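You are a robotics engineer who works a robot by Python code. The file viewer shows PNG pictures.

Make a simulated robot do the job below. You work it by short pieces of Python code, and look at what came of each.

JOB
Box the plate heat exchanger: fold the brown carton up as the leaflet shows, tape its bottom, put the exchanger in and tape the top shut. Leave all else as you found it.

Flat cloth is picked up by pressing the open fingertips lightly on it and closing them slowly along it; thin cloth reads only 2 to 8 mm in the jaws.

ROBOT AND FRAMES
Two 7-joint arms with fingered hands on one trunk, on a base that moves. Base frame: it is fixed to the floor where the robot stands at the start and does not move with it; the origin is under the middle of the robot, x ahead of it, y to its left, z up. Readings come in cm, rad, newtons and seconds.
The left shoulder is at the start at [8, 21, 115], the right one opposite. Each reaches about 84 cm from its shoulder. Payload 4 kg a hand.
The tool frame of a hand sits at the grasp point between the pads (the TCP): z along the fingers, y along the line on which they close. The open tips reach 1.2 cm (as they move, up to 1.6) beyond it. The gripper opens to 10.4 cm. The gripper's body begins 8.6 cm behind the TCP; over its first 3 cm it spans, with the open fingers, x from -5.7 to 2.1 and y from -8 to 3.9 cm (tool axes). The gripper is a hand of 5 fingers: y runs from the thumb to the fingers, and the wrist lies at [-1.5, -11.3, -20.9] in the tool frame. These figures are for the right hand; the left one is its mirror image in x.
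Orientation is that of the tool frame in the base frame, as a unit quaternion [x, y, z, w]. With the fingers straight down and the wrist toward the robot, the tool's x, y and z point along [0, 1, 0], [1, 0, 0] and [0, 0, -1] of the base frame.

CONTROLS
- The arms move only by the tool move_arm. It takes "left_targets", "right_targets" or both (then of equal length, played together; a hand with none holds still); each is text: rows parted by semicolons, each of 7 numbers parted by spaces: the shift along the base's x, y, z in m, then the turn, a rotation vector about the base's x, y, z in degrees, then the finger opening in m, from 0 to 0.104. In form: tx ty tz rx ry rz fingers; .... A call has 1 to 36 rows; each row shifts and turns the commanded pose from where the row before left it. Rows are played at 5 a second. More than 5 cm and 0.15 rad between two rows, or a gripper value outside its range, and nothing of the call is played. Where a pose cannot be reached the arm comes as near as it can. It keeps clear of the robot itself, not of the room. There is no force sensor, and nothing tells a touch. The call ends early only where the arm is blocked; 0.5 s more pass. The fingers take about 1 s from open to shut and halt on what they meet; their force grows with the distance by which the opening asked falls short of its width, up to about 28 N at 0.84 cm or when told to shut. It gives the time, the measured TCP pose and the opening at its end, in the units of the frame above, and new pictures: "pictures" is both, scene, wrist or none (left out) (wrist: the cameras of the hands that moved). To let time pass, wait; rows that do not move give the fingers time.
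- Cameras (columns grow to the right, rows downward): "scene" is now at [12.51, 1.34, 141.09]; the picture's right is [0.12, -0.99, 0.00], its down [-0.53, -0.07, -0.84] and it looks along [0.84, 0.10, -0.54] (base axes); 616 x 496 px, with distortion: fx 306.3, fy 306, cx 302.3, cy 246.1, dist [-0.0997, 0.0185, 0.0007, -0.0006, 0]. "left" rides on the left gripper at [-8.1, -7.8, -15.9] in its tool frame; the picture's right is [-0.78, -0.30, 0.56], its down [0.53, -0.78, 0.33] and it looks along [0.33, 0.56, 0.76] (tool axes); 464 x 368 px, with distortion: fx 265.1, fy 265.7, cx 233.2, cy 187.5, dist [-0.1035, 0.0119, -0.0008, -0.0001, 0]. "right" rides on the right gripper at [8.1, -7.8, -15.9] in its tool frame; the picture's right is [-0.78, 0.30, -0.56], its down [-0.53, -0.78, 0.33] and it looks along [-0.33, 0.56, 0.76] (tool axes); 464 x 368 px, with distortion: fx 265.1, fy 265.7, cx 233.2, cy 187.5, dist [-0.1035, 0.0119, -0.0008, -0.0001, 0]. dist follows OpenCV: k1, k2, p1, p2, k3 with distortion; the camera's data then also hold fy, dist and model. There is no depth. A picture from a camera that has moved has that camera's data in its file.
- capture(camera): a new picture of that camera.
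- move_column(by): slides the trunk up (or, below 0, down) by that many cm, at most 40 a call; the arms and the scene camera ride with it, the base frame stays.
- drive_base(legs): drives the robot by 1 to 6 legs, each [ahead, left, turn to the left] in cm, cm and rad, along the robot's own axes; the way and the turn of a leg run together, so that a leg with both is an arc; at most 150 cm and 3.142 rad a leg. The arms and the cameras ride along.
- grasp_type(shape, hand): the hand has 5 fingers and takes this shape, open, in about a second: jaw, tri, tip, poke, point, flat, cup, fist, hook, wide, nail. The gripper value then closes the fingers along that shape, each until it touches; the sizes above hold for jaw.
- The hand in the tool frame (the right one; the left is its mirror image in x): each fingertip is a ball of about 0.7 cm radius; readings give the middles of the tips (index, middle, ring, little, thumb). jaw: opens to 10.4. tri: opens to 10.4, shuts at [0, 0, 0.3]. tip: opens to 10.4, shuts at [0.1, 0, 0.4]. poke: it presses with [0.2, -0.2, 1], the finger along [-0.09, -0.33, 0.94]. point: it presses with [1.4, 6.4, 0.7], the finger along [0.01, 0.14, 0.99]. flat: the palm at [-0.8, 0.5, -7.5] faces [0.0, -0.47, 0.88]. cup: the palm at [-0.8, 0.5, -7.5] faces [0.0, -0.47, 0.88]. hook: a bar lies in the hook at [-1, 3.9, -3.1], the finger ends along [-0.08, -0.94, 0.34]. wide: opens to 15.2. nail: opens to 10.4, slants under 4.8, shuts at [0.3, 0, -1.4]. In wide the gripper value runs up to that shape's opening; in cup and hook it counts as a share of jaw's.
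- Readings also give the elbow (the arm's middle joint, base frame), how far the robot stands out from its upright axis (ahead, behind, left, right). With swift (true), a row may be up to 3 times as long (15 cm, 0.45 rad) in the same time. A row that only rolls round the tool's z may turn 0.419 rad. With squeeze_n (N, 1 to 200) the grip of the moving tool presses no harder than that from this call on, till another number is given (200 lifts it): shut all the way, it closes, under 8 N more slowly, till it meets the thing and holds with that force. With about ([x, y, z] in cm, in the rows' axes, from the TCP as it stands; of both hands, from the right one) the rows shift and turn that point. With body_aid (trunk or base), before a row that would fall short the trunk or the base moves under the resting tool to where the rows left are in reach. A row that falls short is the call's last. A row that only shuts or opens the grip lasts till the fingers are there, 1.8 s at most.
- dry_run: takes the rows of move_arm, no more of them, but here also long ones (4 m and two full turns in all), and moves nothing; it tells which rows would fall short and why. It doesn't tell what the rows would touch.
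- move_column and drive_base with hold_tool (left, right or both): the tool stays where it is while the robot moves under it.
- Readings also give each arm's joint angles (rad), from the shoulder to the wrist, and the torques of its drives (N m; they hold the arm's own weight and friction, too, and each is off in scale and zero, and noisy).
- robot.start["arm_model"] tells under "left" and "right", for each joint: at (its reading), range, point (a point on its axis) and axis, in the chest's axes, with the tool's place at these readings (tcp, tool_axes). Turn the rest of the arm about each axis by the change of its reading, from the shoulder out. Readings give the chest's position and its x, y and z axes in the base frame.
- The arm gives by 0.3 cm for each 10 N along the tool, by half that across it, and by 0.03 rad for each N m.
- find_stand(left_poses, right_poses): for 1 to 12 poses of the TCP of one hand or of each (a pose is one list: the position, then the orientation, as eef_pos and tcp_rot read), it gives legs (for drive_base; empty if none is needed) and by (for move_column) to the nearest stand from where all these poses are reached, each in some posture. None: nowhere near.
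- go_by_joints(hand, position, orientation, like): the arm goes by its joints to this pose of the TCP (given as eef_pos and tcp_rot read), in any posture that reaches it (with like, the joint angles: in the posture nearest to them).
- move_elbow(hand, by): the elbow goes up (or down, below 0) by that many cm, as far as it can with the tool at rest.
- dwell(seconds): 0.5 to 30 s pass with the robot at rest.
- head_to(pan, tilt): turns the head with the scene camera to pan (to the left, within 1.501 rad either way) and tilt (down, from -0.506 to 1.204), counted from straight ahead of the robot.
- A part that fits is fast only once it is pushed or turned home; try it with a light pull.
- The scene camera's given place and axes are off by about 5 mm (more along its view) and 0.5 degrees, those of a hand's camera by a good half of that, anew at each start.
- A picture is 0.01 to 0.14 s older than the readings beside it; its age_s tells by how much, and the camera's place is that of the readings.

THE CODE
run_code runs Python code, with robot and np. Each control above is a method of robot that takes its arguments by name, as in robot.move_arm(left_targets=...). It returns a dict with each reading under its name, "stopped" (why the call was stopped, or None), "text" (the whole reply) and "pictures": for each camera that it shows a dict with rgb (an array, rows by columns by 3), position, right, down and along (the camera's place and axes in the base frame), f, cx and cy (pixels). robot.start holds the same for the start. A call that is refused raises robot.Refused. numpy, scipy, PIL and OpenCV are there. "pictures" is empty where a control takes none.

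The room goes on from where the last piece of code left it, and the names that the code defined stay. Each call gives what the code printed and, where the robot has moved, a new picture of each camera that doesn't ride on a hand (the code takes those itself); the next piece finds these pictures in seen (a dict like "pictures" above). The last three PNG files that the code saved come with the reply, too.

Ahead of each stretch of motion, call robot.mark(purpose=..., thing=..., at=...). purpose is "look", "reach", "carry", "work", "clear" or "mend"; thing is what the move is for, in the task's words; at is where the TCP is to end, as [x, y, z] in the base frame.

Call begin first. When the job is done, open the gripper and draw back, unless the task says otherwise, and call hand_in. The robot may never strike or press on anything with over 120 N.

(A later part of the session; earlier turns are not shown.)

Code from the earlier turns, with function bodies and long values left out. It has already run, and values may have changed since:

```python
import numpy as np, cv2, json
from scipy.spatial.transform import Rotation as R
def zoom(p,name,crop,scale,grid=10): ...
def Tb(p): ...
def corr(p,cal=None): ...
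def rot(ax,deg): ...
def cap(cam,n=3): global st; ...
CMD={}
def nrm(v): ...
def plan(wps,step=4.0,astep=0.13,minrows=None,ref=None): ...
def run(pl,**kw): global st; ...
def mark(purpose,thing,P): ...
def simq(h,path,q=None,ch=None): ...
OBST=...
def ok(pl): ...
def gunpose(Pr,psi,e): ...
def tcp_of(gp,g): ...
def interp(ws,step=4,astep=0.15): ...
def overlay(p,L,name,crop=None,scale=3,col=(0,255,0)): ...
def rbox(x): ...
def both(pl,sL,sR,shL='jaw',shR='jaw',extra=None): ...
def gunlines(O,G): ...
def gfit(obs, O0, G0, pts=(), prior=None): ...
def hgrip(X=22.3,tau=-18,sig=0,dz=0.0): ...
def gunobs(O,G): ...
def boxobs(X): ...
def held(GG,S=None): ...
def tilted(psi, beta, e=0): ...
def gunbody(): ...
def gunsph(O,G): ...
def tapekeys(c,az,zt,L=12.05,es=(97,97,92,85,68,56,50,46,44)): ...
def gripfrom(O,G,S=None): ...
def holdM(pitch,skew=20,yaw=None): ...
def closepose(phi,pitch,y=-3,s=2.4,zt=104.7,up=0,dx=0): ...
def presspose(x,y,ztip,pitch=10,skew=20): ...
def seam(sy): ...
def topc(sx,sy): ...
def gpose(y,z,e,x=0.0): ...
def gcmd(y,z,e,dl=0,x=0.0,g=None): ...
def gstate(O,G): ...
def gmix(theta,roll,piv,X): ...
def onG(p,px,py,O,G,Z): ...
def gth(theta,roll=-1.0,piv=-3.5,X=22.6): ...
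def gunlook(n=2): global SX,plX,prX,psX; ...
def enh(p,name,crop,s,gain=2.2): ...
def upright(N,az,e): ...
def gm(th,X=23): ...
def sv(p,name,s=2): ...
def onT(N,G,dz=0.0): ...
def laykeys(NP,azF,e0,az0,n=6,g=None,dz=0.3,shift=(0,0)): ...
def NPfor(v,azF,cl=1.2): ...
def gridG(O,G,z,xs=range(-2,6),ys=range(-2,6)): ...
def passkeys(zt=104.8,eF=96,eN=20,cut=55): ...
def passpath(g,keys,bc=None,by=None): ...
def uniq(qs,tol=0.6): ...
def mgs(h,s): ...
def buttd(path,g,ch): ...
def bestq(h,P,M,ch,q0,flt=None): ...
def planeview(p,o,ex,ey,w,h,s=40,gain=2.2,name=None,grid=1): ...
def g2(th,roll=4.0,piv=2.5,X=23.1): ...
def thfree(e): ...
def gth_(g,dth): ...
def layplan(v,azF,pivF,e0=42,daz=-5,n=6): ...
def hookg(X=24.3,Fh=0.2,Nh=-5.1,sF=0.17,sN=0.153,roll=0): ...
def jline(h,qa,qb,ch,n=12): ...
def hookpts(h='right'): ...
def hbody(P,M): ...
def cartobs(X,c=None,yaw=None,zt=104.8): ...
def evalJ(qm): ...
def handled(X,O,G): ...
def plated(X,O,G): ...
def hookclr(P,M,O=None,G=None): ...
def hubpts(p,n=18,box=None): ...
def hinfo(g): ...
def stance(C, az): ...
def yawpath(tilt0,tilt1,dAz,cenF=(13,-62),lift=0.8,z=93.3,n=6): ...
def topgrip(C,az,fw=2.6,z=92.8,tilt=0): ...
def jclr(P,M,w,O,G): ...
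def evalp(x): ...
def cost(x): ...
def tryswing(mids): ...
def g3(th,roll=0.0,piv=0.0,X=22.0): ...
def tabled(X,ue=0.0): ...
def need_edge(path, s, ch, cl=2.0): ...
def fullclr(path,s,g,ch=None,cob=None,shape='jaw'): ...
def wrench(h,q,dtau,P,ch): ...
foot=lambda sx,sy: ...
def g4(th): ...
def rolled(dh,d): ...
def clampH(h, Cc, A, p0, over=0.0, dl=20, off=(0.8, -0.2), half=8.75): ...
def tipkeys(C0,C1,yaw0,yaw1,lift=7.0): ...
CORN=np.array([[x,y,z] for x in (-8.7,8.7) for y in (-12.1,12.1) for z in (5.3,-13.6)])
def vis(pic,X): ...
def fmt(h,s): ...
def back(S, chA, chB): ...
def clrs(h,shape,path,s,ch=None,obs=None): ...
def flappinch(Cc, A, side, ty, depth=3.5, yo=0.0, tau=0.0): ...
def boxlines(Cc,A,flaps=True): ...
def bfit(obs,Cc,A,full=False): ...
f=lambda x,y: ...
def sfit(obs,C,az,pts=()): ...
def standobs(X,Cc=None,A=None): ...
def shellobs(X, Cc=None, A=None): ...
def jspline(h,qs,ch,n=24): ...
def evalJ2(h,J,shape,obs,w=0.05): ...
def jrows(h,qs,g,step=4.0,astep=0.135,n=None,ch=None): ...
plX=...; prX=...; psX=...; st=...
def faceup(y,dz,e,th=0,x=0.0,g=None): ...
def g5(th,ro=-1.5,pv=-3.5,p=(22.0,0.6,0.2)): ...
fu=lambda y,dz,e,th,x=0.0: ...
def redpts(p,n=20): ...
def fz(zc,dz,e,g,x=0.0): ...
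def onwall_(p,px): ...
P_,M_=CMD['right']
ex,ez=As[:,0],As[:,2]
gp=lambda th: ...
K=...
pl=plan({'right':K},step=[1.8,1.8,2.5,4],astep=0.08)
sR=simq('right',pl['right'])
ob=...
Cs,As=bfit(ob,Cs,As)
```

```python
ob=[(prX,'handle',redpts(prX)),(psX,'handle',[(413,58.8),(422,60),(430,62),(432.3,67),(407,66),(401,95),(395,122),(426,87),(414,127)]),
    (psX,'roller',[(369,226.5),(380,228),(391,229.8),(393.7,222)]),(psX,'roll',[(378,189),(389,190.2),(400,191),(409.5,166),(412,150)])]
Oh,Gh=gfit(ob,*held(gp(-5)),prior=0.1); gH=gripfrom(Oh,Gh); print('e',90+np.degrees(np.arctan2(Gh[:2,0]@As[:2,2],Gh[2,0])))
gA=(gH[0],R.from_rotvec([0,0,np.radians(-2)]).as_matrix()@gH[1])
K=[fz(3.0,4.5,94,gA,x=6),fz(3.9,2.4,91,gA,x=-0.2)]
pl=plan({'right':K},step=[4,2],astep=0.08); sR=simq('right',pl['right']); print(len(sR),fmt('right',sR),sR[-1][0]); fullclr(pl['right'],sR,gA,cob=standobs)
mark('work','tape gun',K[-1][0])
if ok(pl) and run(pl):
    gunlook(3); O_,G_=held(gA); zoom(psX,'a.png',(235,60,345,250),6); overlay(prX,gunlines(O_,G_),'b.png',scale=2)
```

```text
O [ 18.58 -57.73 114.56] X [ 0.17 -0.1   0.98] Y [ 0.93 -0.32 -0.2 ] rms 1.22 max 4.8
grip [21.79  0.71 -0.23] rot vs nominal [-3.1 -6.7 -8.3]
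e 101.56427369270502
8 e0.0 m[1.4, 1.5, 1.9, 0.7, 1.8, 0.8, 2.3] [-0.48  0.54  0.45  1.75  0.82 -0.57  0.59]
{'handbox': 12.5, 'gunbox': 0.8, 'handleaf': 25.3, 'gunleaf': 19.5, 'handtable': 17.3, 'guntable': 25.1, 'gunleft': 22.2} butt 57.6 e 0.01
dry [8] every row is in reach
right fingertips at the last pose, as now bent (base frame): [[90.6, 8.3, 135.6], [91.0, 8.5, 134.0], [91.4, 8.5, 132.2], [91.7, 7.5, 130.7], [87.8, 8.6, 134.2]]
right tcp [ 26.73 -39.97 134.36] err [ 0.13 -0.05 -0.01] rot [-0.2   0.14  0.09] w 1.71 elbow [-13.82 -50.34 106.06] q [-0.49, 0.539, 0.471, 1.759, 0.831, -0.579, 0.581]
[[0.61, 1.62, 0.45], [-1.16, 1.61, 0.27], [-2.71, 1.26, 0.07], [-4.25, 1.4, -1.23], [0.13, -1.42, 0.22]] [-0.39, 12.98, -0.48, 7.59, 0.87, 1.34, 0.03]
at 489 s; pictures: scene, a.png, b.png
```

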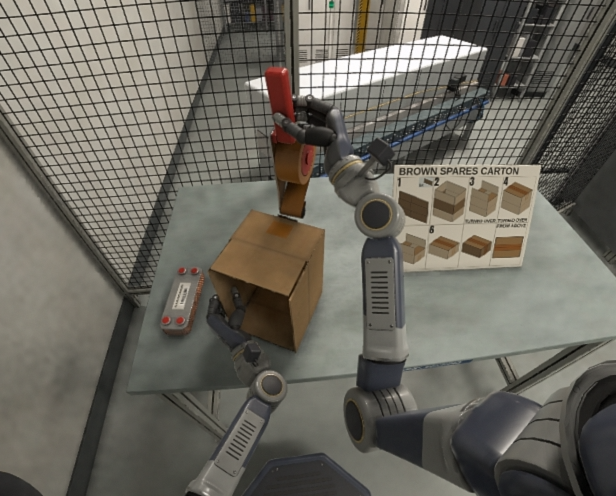

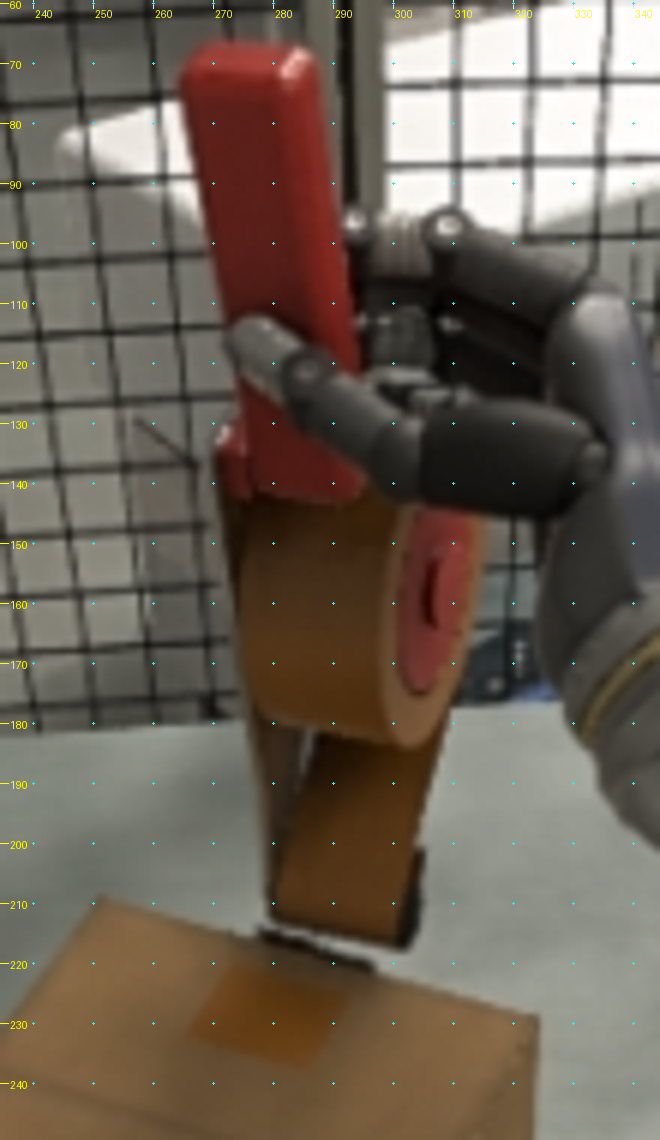

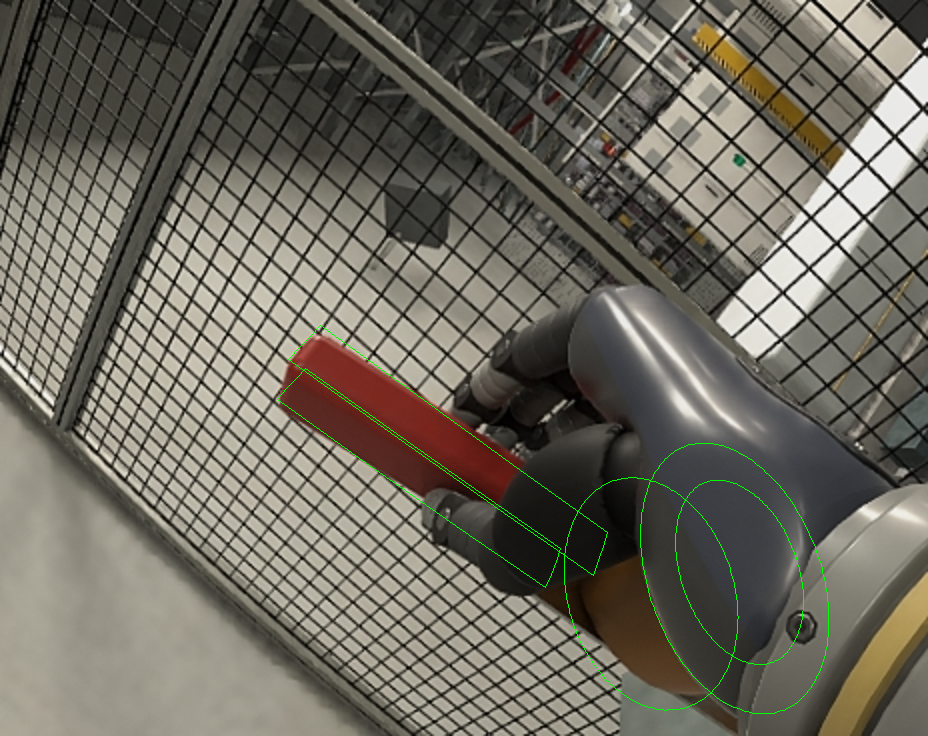

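```python
ob=[(prX,'handle',redpts(prX)),(psX,'handle',[(270,66.5),(277,66.5),(284,67.3),(287.5,71),(264.3,73),(267.5,92),(271,108),(290,90),(293.5,114)]),
    (psX,'roller',[(279.5,212),(290,215),(301,217.7),(305,208),(279,206)]),(psX,'roll',[(278,178.5),(289,181.3),(302,184),(313,163),(315,150),(274.2,160)])]
Oh,Gh=gfit(ob,O_,G_,prior=0.1); gH=gripfrom(Oh,Gh); print('e',90+np.degrees(np.arctan2(Gh[:2,0]@As[:2,2],Gh[2,0])))
print('roller',((Oh-Cs)@As).round(2),'Z',(Gh[:,2]@As).round(3))
cam=Tb(corr(psX)['position']); d=nrm(Oh-cam)
for z in (112.2,112.55,113): print(z,((Oh+d*(z-Oh[2])/d[2]-Cs)@As).round(2))
overlay(psX,gunlines(Oh,Gh),'a.png',crop=(235,60,345,250),scale=6)
```

```text
O [ 26.38 -40.89 112.4 ] X [-0.01  0.05  1.  ] Y [ 0.9  -0.43  0.03] rms 0.8 max 2.3
grip [21.97  0.68  0.15] rot vs nominal [-5.7 -5.1 -7. ]
e 87.92631282480127
roller [  0.98 -14.35   5.26] Z [-1.    0.04 -0.05]
112.2 [  0.89 -14.15   5.46]
112.55 [  1.05 -14.5    5.11]
113 [  1.26 -14.95   4.65]
at 489 s; pictures: a.png
```

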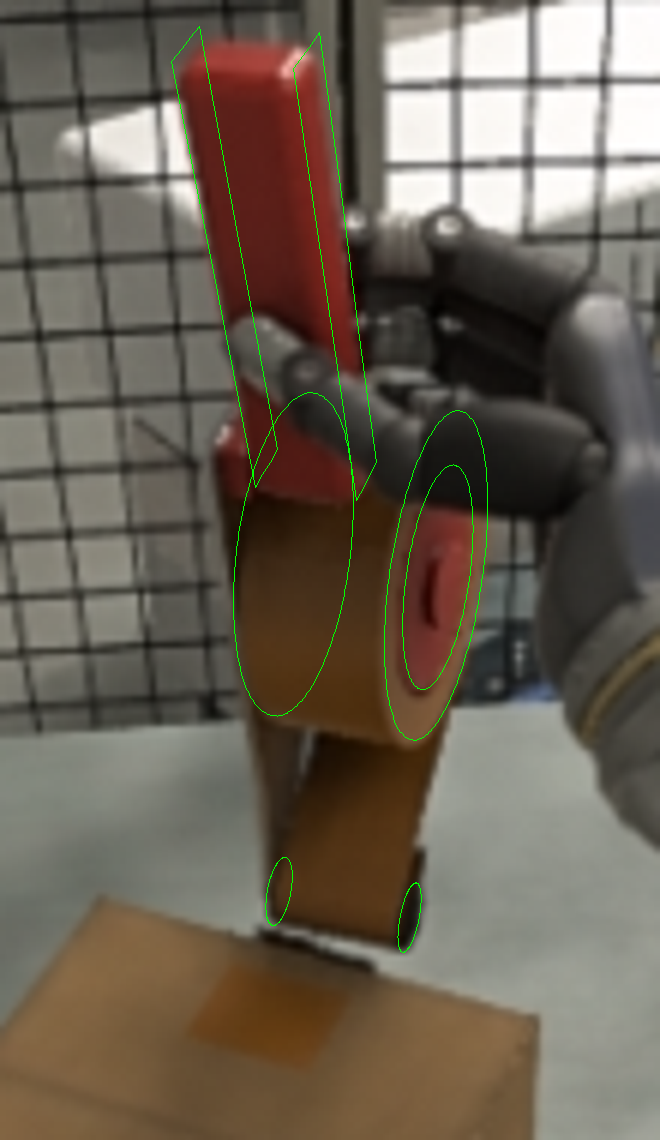

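```python
gB=(Gh.T@(CMD['right'][0]-Oh),Gh.T@CMD['right'][1])
K=[fz(3.75,2.0,90,gB,x=-0.2),fz(3.75,0.35,90,gB,x=-0.2)]
pl=plan({'right':K},step=[1.2,0.5],astep=0.05)
mark('work','tape gun',K[-1][0])
if run(pl):
    gunlook(3); zoom(psX,'a.png',(235,60,345,250),6)
```

```text
right tcp [ 26.16 -39.47 132.7 ] err [ 0.02 -0.19  0.16] rot [-0.23 -0.37 -0.14] w 1.68 elbow [-16.37 -50.71 105.18] q [-0.574, 0.461, 0.487, 1.775, 0.784, -0.433, 0.634]
[[0.74, 1.56, 0.41], [-1.16, 1.61, 0.27], [-2.73, 1.44, 0.01], [-4.21, 1.5, -1.24], [0.02, -1.54, 0.21]] [-1.32, 11.41, -0.62, 7.79, 0.58, 1.32, 0.22]
at 491 s; pictures: scene, a.png
```

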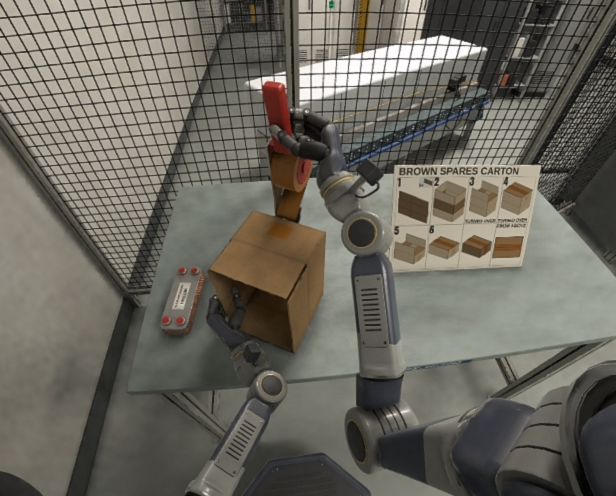

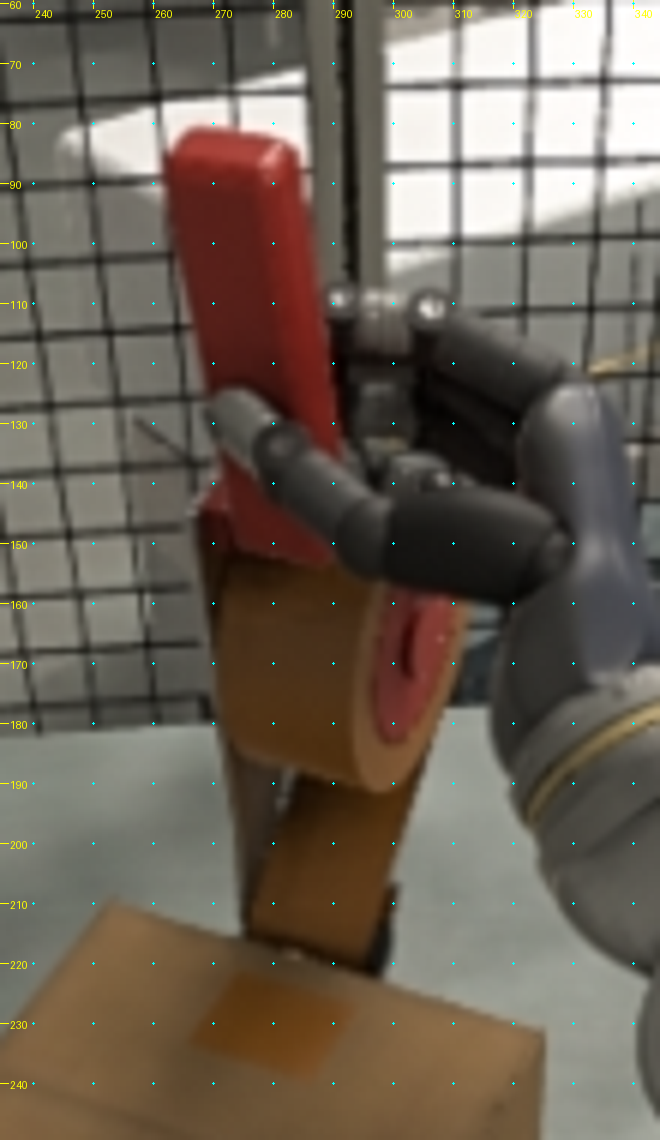

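```python
gq=lambda th: g5(th,-1.5,-5,(22.0,0.68,0.15))
K=[fz(4.5,0.5,78,gq(1),x=0.3),fz(3.3,0.55,70,gq(4),x=0.4),fz(2.0,0.6,66,gq(5),x=0.4)]
pl=plan({'right':K},step=[1.0,1.0,1.0],astep=0.05); sR=simq('right',pl['right']); print(len(sR),fmt('right',sR),sR[-1][0])
mark('work','tape gun',K[-1][0])
if ok(pl) and run(pl):
    gunlook(3); zoom(psX,'a.png',(195,120,345,300),5.5)
```

```text
12 e0.0 m[1.3, 1.3, 2.1, 0.6, 1.8, 1.6, 2.4] [-0.6   0.18  0.3   1.96  1.1  -0.24  0.26]
dry [12] every row is in reach
right fingertips at the last pose, as now bent (base frame): [[79.0, 9.5, 132.7], [79.8, 9.7, 131.1], [80.4, 9.7, 129.5], [81.1, 8.7, 128.0], [76.6, 9.8, 130.6]]
right tcp [ 16.37 -34.92 131.43] err [-0.12 -0.11  0.26] rot [-0.77 -0.91 -0.29] w 1.72 elbow [-23.21 -55.44 102.89] q [-0.581, 0.182, 0.288, 1.967, 1.11, -0.248, 0.241]
[[0.63, 1.41, 0.31], [-1.16, 1.61, 0.27], [-2.74, 1.72, -0.11], [-4.21, 1.82, -1.19], [-0.34, -1.6, 0.13]] [-2.08, 7.99, -1.34, 7.83, 1.1, 0.08, 0.68]
at 494 s; pictures: scene, a.png
```

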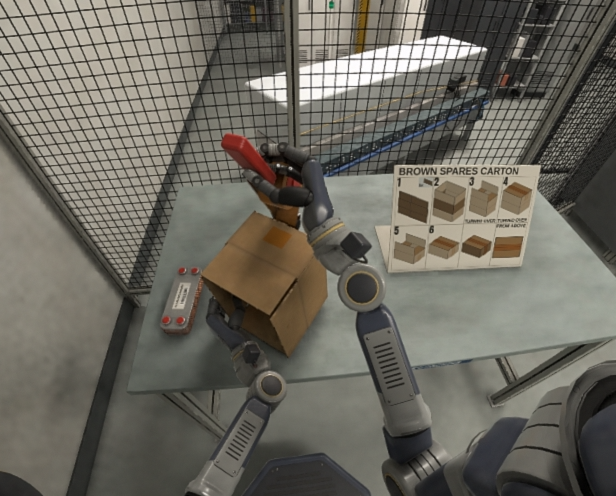

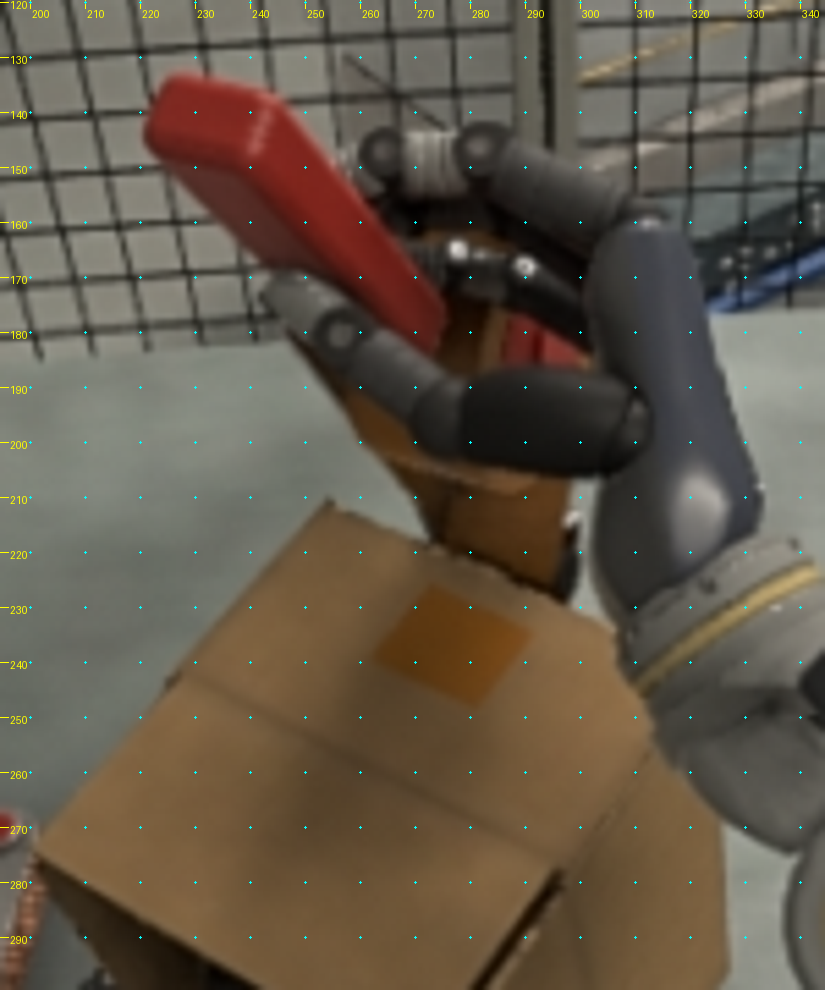

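```python
K=[fz(4.3,1.3,76,gq(-2),x=0.4),fz(4.6,3.4,80,gq(-9),x=0.2),fz(2.0,3.2,76,gq(-12),x=0.0)]
pl=plan({'right':K},step=[1.2,1.2,1.5],astep=0.06); sR=simq('right',pl['right']); print(len(sR),fmt('right',sR),sR[-1][0])
mark('mend','tape gun',K[-1][0])
if ok(pl) and run(pl):
    gunlook(3); zoom(psX,'a.png',(195,70,345,365),4.2); zoom(plX,'b.png',(0,0,464,368),2.5,20); print(st['left_fingertips'])
```

```text
12 e0.0 m[1.3, 1.4, 2.2, 0.6, 1.6, 1.5, 2.7] [-0.45  0.38  0.29  1.84  1.27 -0.42  0.05]
dry [12] every row is in reach
right fingertips at the last pose, as now bent (base frame): [[82.4, 9.4, 136.3], [83.5, 9.6, 135.0], [84.5, 9.5, 133.7], [85.4, 8.6, 132.4], [80.4, 9.8, 133.9]]
right tcp [ 19.93 -36.3  135.13] err [ 0.02 -0.13  0.22] rot [-0.    0.3  -0.24] w 1.67 elbow [-17.88 -53.34 104.28] q [-0.443, 0.374, 0.283, 1.866, 1.223, -0.426, 0.098]
[[0.58, 1.93, 0.42], [-1.16, 1.45, 0.4], [-2.69, 1.02, -0.1], [-4.23, 1.38, -1.14], [0.64, -1.32, 0.18]] [-0.05, 11.6, 0.4, 7.44, 0.7, 0.88, 0.01]
[[-0.62, 0.91, 0.35], [0.98, 1.0, 0.24], [2.67, 0.84, 0.08], [4.29, 1.1, -1.23], [-0.12, -0.33, -0.01]]
at 497 s; pictures: scene, a.png, b.png
```

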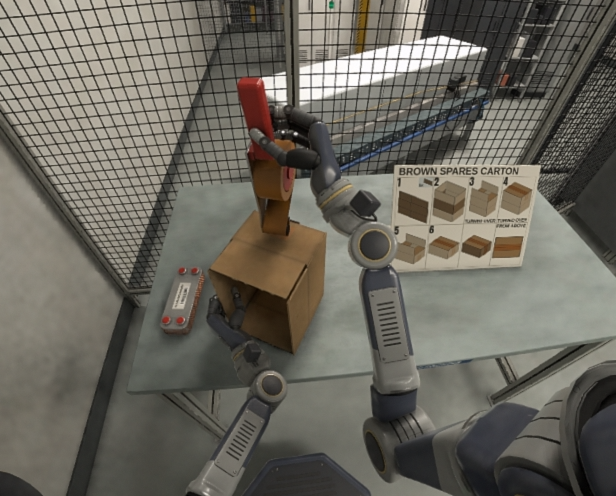

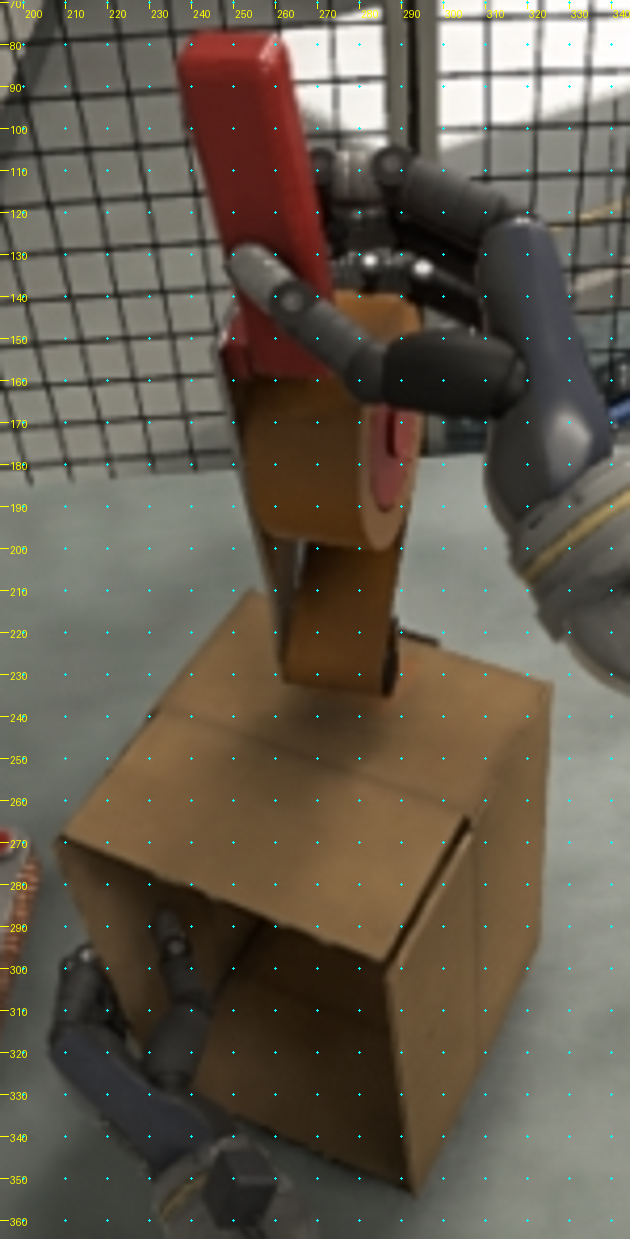

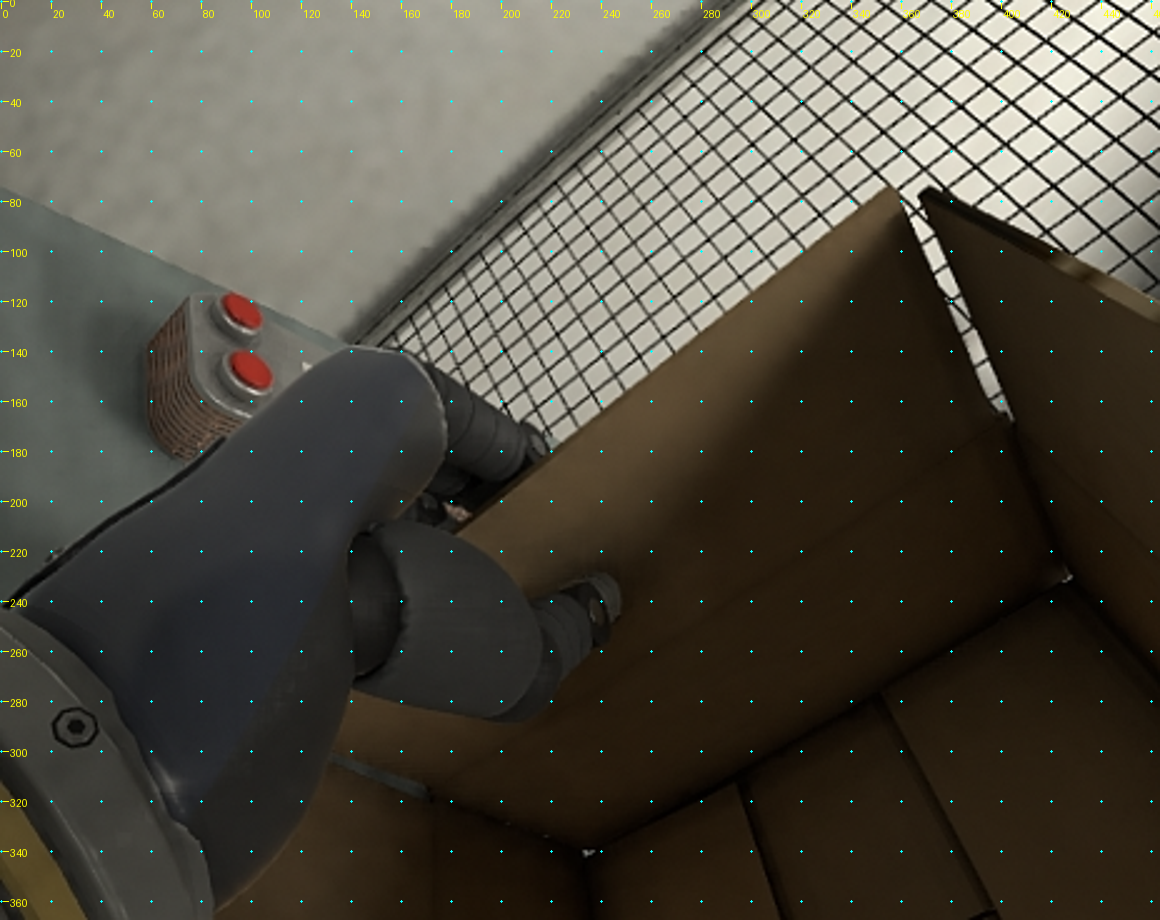

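```python
ob=[(psX,207.5,267.8,(-8.25,-12.2,-13.6)),(psX,286,297.5,(8.25,-12.2,-13.6)),(psX,305.5,264,(8.4,-12.2,-5.2)),(psX,293.5,354.5,(8.6,11.9,-13.6)),(psX,322.7,293.5,(8.7,12.05,5.0)),(psX,231,238.5,(-8.4,-12.2,-5.2)),(psX,254,209.5,(-8.7,-12.15,4.7)),(psX,326,232,(8.7,-12.15,4.7))]
Cs,As=bfit(ob,Cs,As); bfit(ob,Cs,As,True)
K=[fz(0.0,2.6,76,g5(-22,-6,-4.8,(21.9,0.65,0.2)),x=0.5),fz(0.0,1.3,70,g5(-21,-6,-4.8,(21.9,0.65,0.2)),x=0.5),fz(0.3,1.2,64,g5(-6,-2,-4,(22,0.65,0.2)),x=0.6),fz(0.8,1.2,62,g5(7,1.5,-3.6,(22.1,0.63,0.2)),x=0.7),fz(1.9,1.2,62,g5(7,1.5,-3.6,(22.1,0.63,0.2)),x=0.7)]
pl=plan({'right':K},step=[1.8,1.2,1.5,1.5,0.6],astep=0.075); sR=simq('right',pl['right']); print(len(sR),fmt('right',sR),sR[-1][0])
mark('work','tape gun',K[-1][0])
if ok(pl) and run(pl):
    gunlook(4); zoom(psX,'a.png',(235,180,325,265),11)
```

```text
C [ 21.7  -37.7   98.05] x [-0.51 -0.86  0.  ] z [ 0.86 -0.51  0.  ] yaw -120.3 [[1.1, 0.6], [-0.3, 1.3], [0.2, 0.7], [-1.7, -1.6], [-1.3, -0.7], [0.6, 0.2], [0.3, -0.2], [-0.2, -0.6]]
C [ 21.24 -37.79  98.41] x [-0.5  -0.86  0.02] z [ 0.86 -0.5  -0.01] yaw -120.2 [[0.4, 0.4], [-0.4, 0.4], [0.3, -0.3], [-0.6, -0.0], [-0.0, 0.3], [0.2, 0.2], [0.1, -0.0], [-0.0, -1.4]]
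14 e0.0 m[1.3, 1.3, 2.2, 0.6, 0.8, 1.6, 2.0] [-0.55  0.14  0.21  1.98  1.19 -0.21  0.16]
dry [14] every row is in reach
right fingertips at the last pose, as now bent (base frame): [[77.3, 9.5, 132.7], [77.6, 9.7, 131.1], [78.1, 9.6, 129.4], [79.2, 8.8, 128.0], [74.4, 9.6, 131.3]]
right tcp [ 14.3  -34.28 131.7 ] err [-0.3  -0.15  0.49] rot [-0.7  -1.32  0.02] w 1.67 elbow [-24.01 -56.53 102.84] q [-0.546, 0.141, 0.22, 2.002, 1.223, -0.232, 0.115]
[[0.63, 1.29, 0.35], [-1.1, 1.61, 0.32], [-2.72, 1.7, -0.03], [-4.37, 1.97, -1.1], [-0.47, -1.65, 0.19]] [-0.12, 3.97, 1.09, 3.11, 0.18, 0.17, 0.26]
at 500 s; pictures: scene, a.png
```

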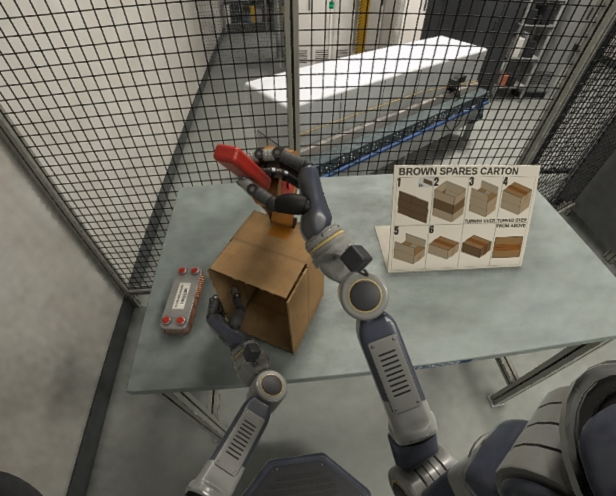

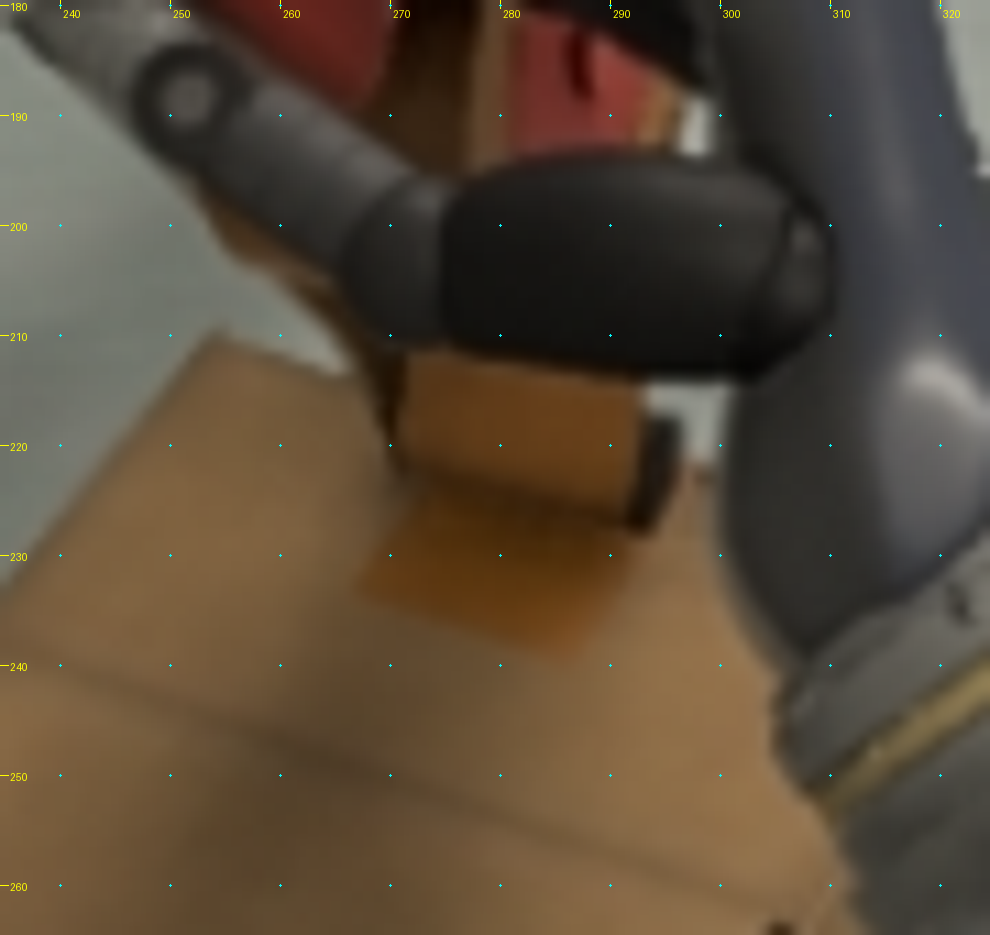

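```python
print([((onwall_(psX,p)-Cs)@As).round(2) for p in ((266.8,233.3),(286,239.5),(272,222.3),(281,224.8),(291,227.3),(254,209.6),(264,213.3),(298,222.3))])
planeview(psX,Cs+As@[-5,-12.1,7],As[:,0],-As[:,2],10,9,s=90,gain=2.2,name='a.png')
```

```text
[array([ -2.45, -12.1 ,  -0.81]), array([  2.04, -12.1 ,  -0.78]), array([ -3.  , -12.1 ,   2.58]), array([ -0.85, -12.1 ,   2.67]), array([  1.45, -12.1 ,   2.85]), array([ -8.72, -12.1 ,   4.6 ]), array([ -6.02, -12.1 ,   4.42]), array([  2.19, -12.1 ,   4.86])]
at 500 s; pictures: a.png
```

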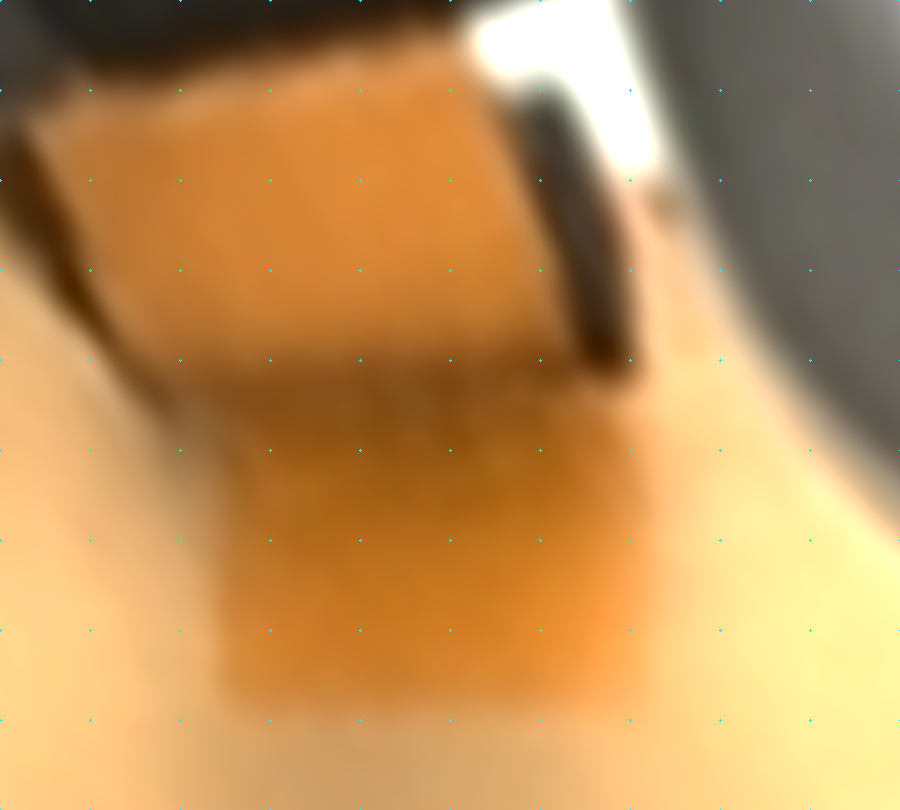

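```python
P_,M_=CMD['right']; ex,ez=As[:,0],As[:,2]
pl=plan({'right':[(P_+ez*0.9+ex*0.1,M_,0.0)]},step=0.35)
if run(pl):
    gunlook(5); planeview(psX,Cs+As@[-5,-12.1,7],As[:,0],-As[:,2],10,9,s=90,gain=2.0,name='a.png')
```

```text
right tcp [ 14.87 -34.79 131.91] err [-0.46 -0.12  0.7 ] rot [-0.56 -1.59  0.23] w 1.67 elbow [-23.52 -55.89 102.85] q [-0.522, 0.157, 0.223, 1.986, 1.285, -0.257, 0.066]
[[0.64, 1.45, 0.26], [-1.1, 1.61, 0.32], [-2.72, 1.7, -0.03], [-4.23, 1.86, -1.16], [-0.33, -1.53, 0.24]] [-0.11, 3.31, 1.23, 2.39, 0.04, 0.13, 0.22]
at 501 s; pictures: scene, a.png
```

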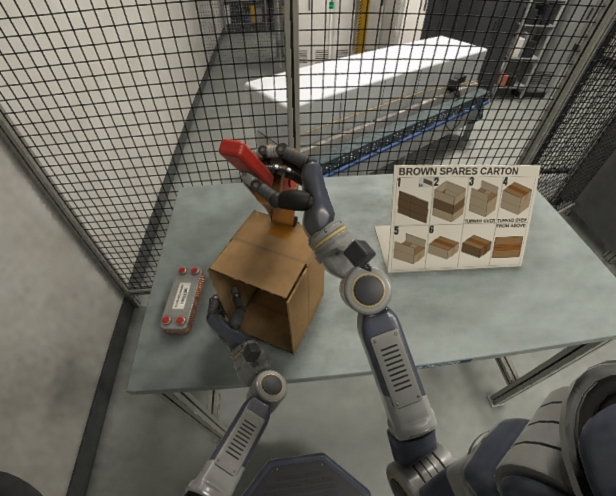

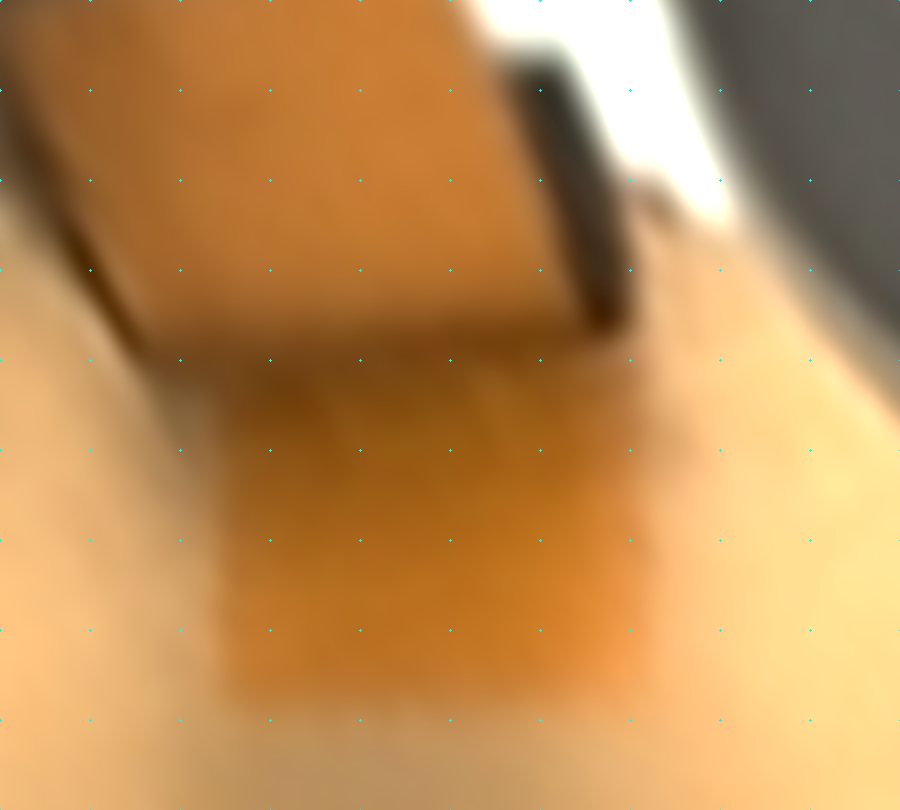

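```python
P_,M_=CMD['right']
K=[(P_+ez*0.5,M_,0.0),(P_+ez*0.5,M_,0.0),(P_-ez*2.6,M_,0.0)]
pl=plan({'right':K},step=[0.3,1,0.7],minrows=[2,1,4]); run(pl)
K=[fz(0.3,1.3,69,gp(0),x=0.5),fz(0.3,1.7,79,gp(-10),x=0.5),fz(0.5,5,86,gp(-9),x=3),tcp_of(gunpose([19,-59,114],-22,98),gp(-5))+(0.0,)]
pl=plan({'right':K},step=[1.8,1.8,2.5,4],astep=0.08); sR=simq('right',pl['right']); print(len(sR),fmt('right',sR),sR[-1][0])
mark('clear','tape gun',K[-1][0])
if ok(pl) and run(pl):
    gunlook(3); zoom(psX,'a.png',(195,185,345,365),5.5)
```

```text
right tcp [ 12.95 -33.48 131.99] err [-0.13 -0.12  0.78] rot [-0.76 -1.74 -0.18] w 1.73 elbow [-24.92 -56.77 102.78] q [-0.588, 0.11, 0.208, 2.037, 1.114, -0.185, 0.201]
14 e0.0 m[1.3, 1.3, 2.0, 0.6, 1.7, 0.7, 2.3] [ 0.06  0.67  0.61  1.74  1.18 -1.31  0.73]
dry [14] every row is in reach
right fingertips at the last pose, as now bent (base frame): [[94.0, -12.0, 136.7], [94.3, -11.5, 135.0], [94.7, -11.5, 133.3], [94.9, -12.2, 131.5], [91.1, -11.9, 135.7]]
right tcp [ 22.79 -60.53 135.97] err [ 0.2  -0.35  0.18] rot [-0.23  0.1   0.04] w 1.46 elbow [ -8.12 -58.11 108.46] q [0.089, 0.674, 0.585, 1.747, 1.183, -1.314, 0.747]
[[0.77, 1.63, 0.39], [-1.22, 1.5, 0.37], [-2.68, 1.4, -0.03], [-4.27, 1.24, -1.15], [-0.05, -1.51, 0.3]] [-0.63, 12.62, -0.2, 5.81, 1.53, 1.48, 0.09]
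at 508 s; pictures: scene, a.png
```

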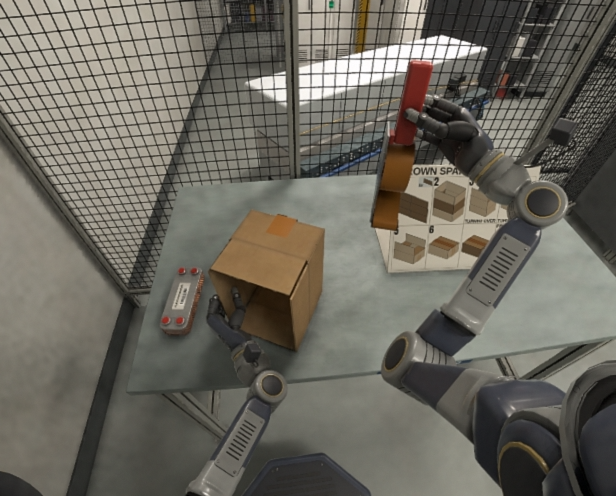

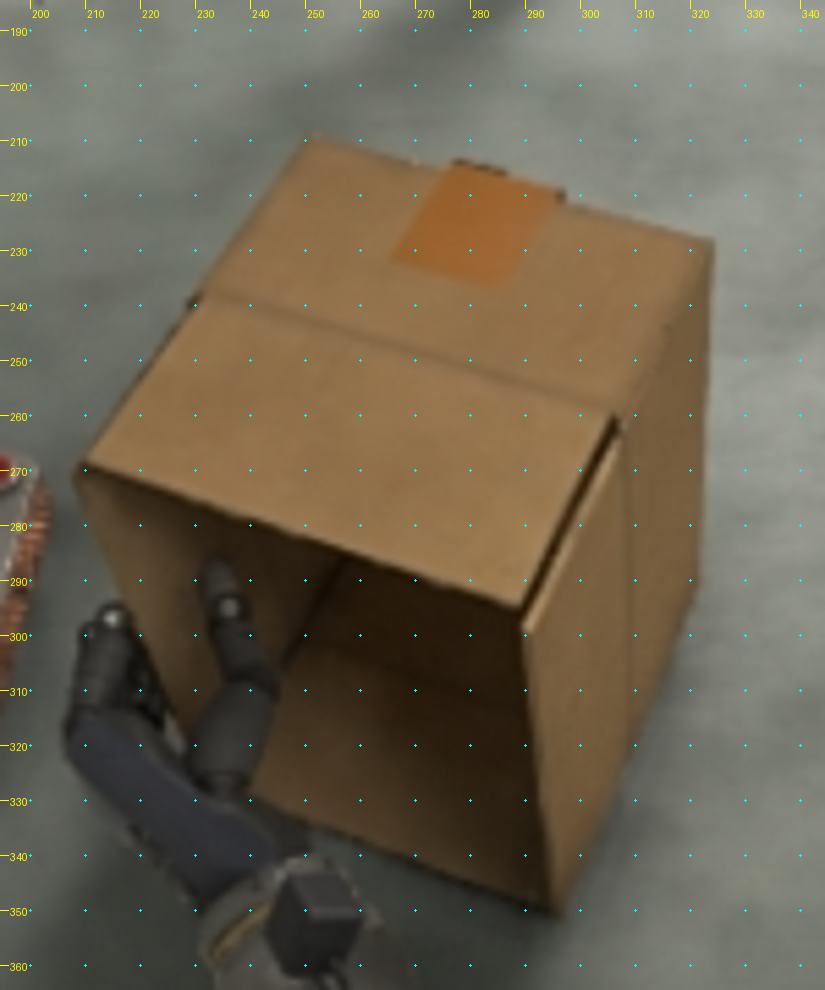

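```python
ob=[(psX,209,267.8,(-8.25,-12.2,-13.6)),(psX,289.3,294.5,(8.25,-12.2,-13.6)),(psX,306,260.3,(8.4,-12.2,-5.2)),(psX,296,351,(8.6,11.9,-13.6)),(psX,321.5,291,(8.7,12.05,5.0)),(psX,230,238,(-8.4,-12.2,-5.2)),(psX,250.5,208.6,(-8.7,-12.15,4.7)),(psX,324.3,228,(8.7,-12.15,4.7))]
Cs,As=bfit(ob,Cs,As)
def cgrip(Cc,A,S): return A.T@(S[0]-Cc),A.T@S[1]
def chand(Cc,A,g): return Cc+A@g[0],A@g[1],0.0
gC=cgrip(Cs,As,CMD['left']); print(gC[0].round(2),gC[1].round(2))
yaw0=np.degrees(np.arctan2(As[1,0],As[0,0]))
GSK=gunsph(*held(gp(-8)))
for yaw1,Cend in ((-106,[23,-35.5,98.05]),(-100,[24,-35.5,98.05])):
    Cend=np.array(Cend); KC=[]
    for a,z in ((0,1.5),(8,4),(25,6.5),(55,7.5),(90,7.0),(125,7.5),(155,6),(172,3.5),(180,1.6)):
        t=a/180; KC.append((Cs*(1-t)+Cend*t+[0,1.5*np.sin(np.pi*t),z],rot('z',yaw0+(yaw1-yaw0)*t)@rot('u',-90)@rot('z',a)))
    pl=plan({'left':[chand(c,A,gC) for c,A in KC]},step=2.5,astep=0.13); sL=simq('left',pl['left']); print(len(sL),fmt('left',sL),sL[-1][0],'min q6',min(abs(x[0][5]) for x in sL))
    clrs('left','jaw',pl['left'],sL,obs={k:OBST[k] for k in ('exch','table')})
    print([round(float((c+CORN@A.T)[:,2].min()-86),1) for c,A in KC],[round(float(shellobs(GSK[:,:3],c,A).min()-2),1) for c,A in KC],[round(float(OBST['exch'](c+CORN@A.T).min()),1) for c,A in KC])
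    sR=[(np.array(st['right_joint angles']),)]*len(sL); both({'left':pl['left'],'right':[CMD['right']+(0.02,)]*len(sL)},sL,sR)
    A2=KC[-1][1]; ax=rot('z',yaw1)[:,0]
    K3=[chand(Cend+[-a/90*2,0,z],R.from_rotvec(ax*np.radians(-a)).as_matrix()@A2,gC)[:2] for a,z in ((0,0),(10,2),(20,3),(30,3),(45,2.5),(60,1.5),(75,-1.5),(90,-6.5))]
    s3=simq('left',interp(K3),sL[-1][0]); print('pitch down',fmt('left',s3),s3[-1][0])
```

```text
C [ 22.38 -37.56  98.05] x [-0.46 -0.89  0.  ] z [ 0.89 -0.46  0.  ] yaw -117.3 [[0.6, 0.9], [-0.4, 0.8], [0.4, 0.6], [-1.8, -1.2], [-1.4, -1.8], [0.7, 0.4], [0.9, -0.2], [-0.3, -0.5]]
[-7.8  -0.   -9.96] [[-0.06 -0.96 -0.27]
 [ 1.   -0.06 -0.02]
 [ 0.   -0.27  0.96]]
31 e0.0 m[1.0, 0.9, 1.3, 1.0, 1.2, 0.8, 2.7] [ 0.58 -0.09 -0.67  1.55 -1.63  1.12 -0.11] min q6 0.9592960953812442
left {'exch': (8.5, 0), 'table': (4.0, 30), 'gun': (18.7, 26)}
[1.4, 2.9, 3.9, 5.5, 10.3, 5.5, 3.4, 2.4, 1.5] [9.2, 7.7, 6.0, 8.6, 8.3, 9.6, 14.2, 13.4, 12.0] [9.9, 8.3, 9.0, 12.3, 8.2, 15.7, 15.1, 11.4, 9.9]
between [16.8, 16.8, 16.8, 17.1, 17.5, 17.8, 17.4, 17.1, 16.8, 16.6, 16.6, 16.8, 17.1, 17.4, 17.9, 18.6, 19.3, 20.1, 20.8, 21.0, 20.2, 19.4, 18.4, 17.5, 16.8, 16.3, 16.0, 15.9, 15.7, 15.4, 15.3]
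pitch down e0.0 m[1.3, 1.1, 1.8, 0.6, 0.9, 0.5, 1.3] [-0.02  1.04 -0.67  0.67 -1.65  1.53  1.63]
31 e0.0 m[1.0, 0.9, 1.3, 1.0, 1.2, 0.8, 2.7] [ 0.57 -0.1  -0.75  1.55 -1.63  0.93 -0.11] min q6 0.9253477113284786
left {'exch': (8.5, 0), 'table': (4.0, 30), 'gun': (17.3, 26)}
[1.4, 2.9, 3.9, 5.5, 10.3, 5.5, 3.4, 2.4, 1.5] [9.2, 7.7, 6.1, 8.8, 8.7, 9.9, 14.6, 13.8, 12.3] [9.9, 8.3, 9.1, 12.7, 8.5, 15.8, 16.1, 12.6, 11.1]
between [16.8, 16.7, 16.7, 16.9, 17.2, 17.5, 17.1, 16.6, 16.3, 16.0, 15.9, 16.0, 16.2, 16.5, 16.9, 17.5, 18.2, 18.9, 19.6, 20.1, 19.2, 18.5, 17.7, 17.0, 16.5, 16.0, 15.7, 15.7, 15.4, 15.1, 15.0]
pitch down e0.0 m[1.3, 1.1, 1.7, 0.6, 0.8, 0.5, 1.2] [-0.02  1.04 -0.67  0.67 -1.66  1.46  1.69]
at 508 s; pictures: none, as the robot has not moved
```

```python
yaw1=-104; Cend=np.array([24,-35.5,98.05]); KC=[]
for a,z in ((0,1.5),(8,4),(25,6.5),(55,7.5),(90,7.5),(125,8),(155,7),(172,5),(180,3.2)):
    t=a/180; KC.append((Cs*(1-t)+Cend*t+[0,1.5*np.sin(np.pi*t),z],rot('z',yaw0+(yaw1-yaw0)*t)@rot('u',-90)@rot('z',a)))
mark('carry','brown carton',chand(Cend,KC[-1][1],gC)[0])
pl=plan({'left':[chand(c,A,gC) for c,A in KC[:5]]},step=2.5,astep=0.13)
if ok(pl) and run(pl):
    psX=cap('scene',1); overlay(psX,boxlines(*KC[4]),'a.png',crop=(150,130,420,400),scale=3.7); print(st['left_fingertips'])
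```

```text
dry [16] every row is in reach
left fingertips at the last pose, as now bent (base frame): [[74.4, 11.0, 114.2], [74.3, 12.7, 114.3], [74.2, 14.3, 114.3], [72.9, 15.9, 114.2], [74.4, 11.6, 113.0]]
left tcp [ 14.   -31.47 113.39] err [0.13 0.05 0.04] rot [ 0.01  0.12 -0.29] w 0.78 elbow [-30.12 -17.05 103.19] q [0.642, -0.075, -0.853, 1.354, -0.213, 1.203, 0.145]
[[-0.36, 0.98, 0.33], [1.03, 0.93, 0.19], [2.7, 0.85, -0.02], [4.26, 1.02, -1.24], [-0.12, -0.33, -0.01]]
at 512 s; pictures: scene, a.png
```

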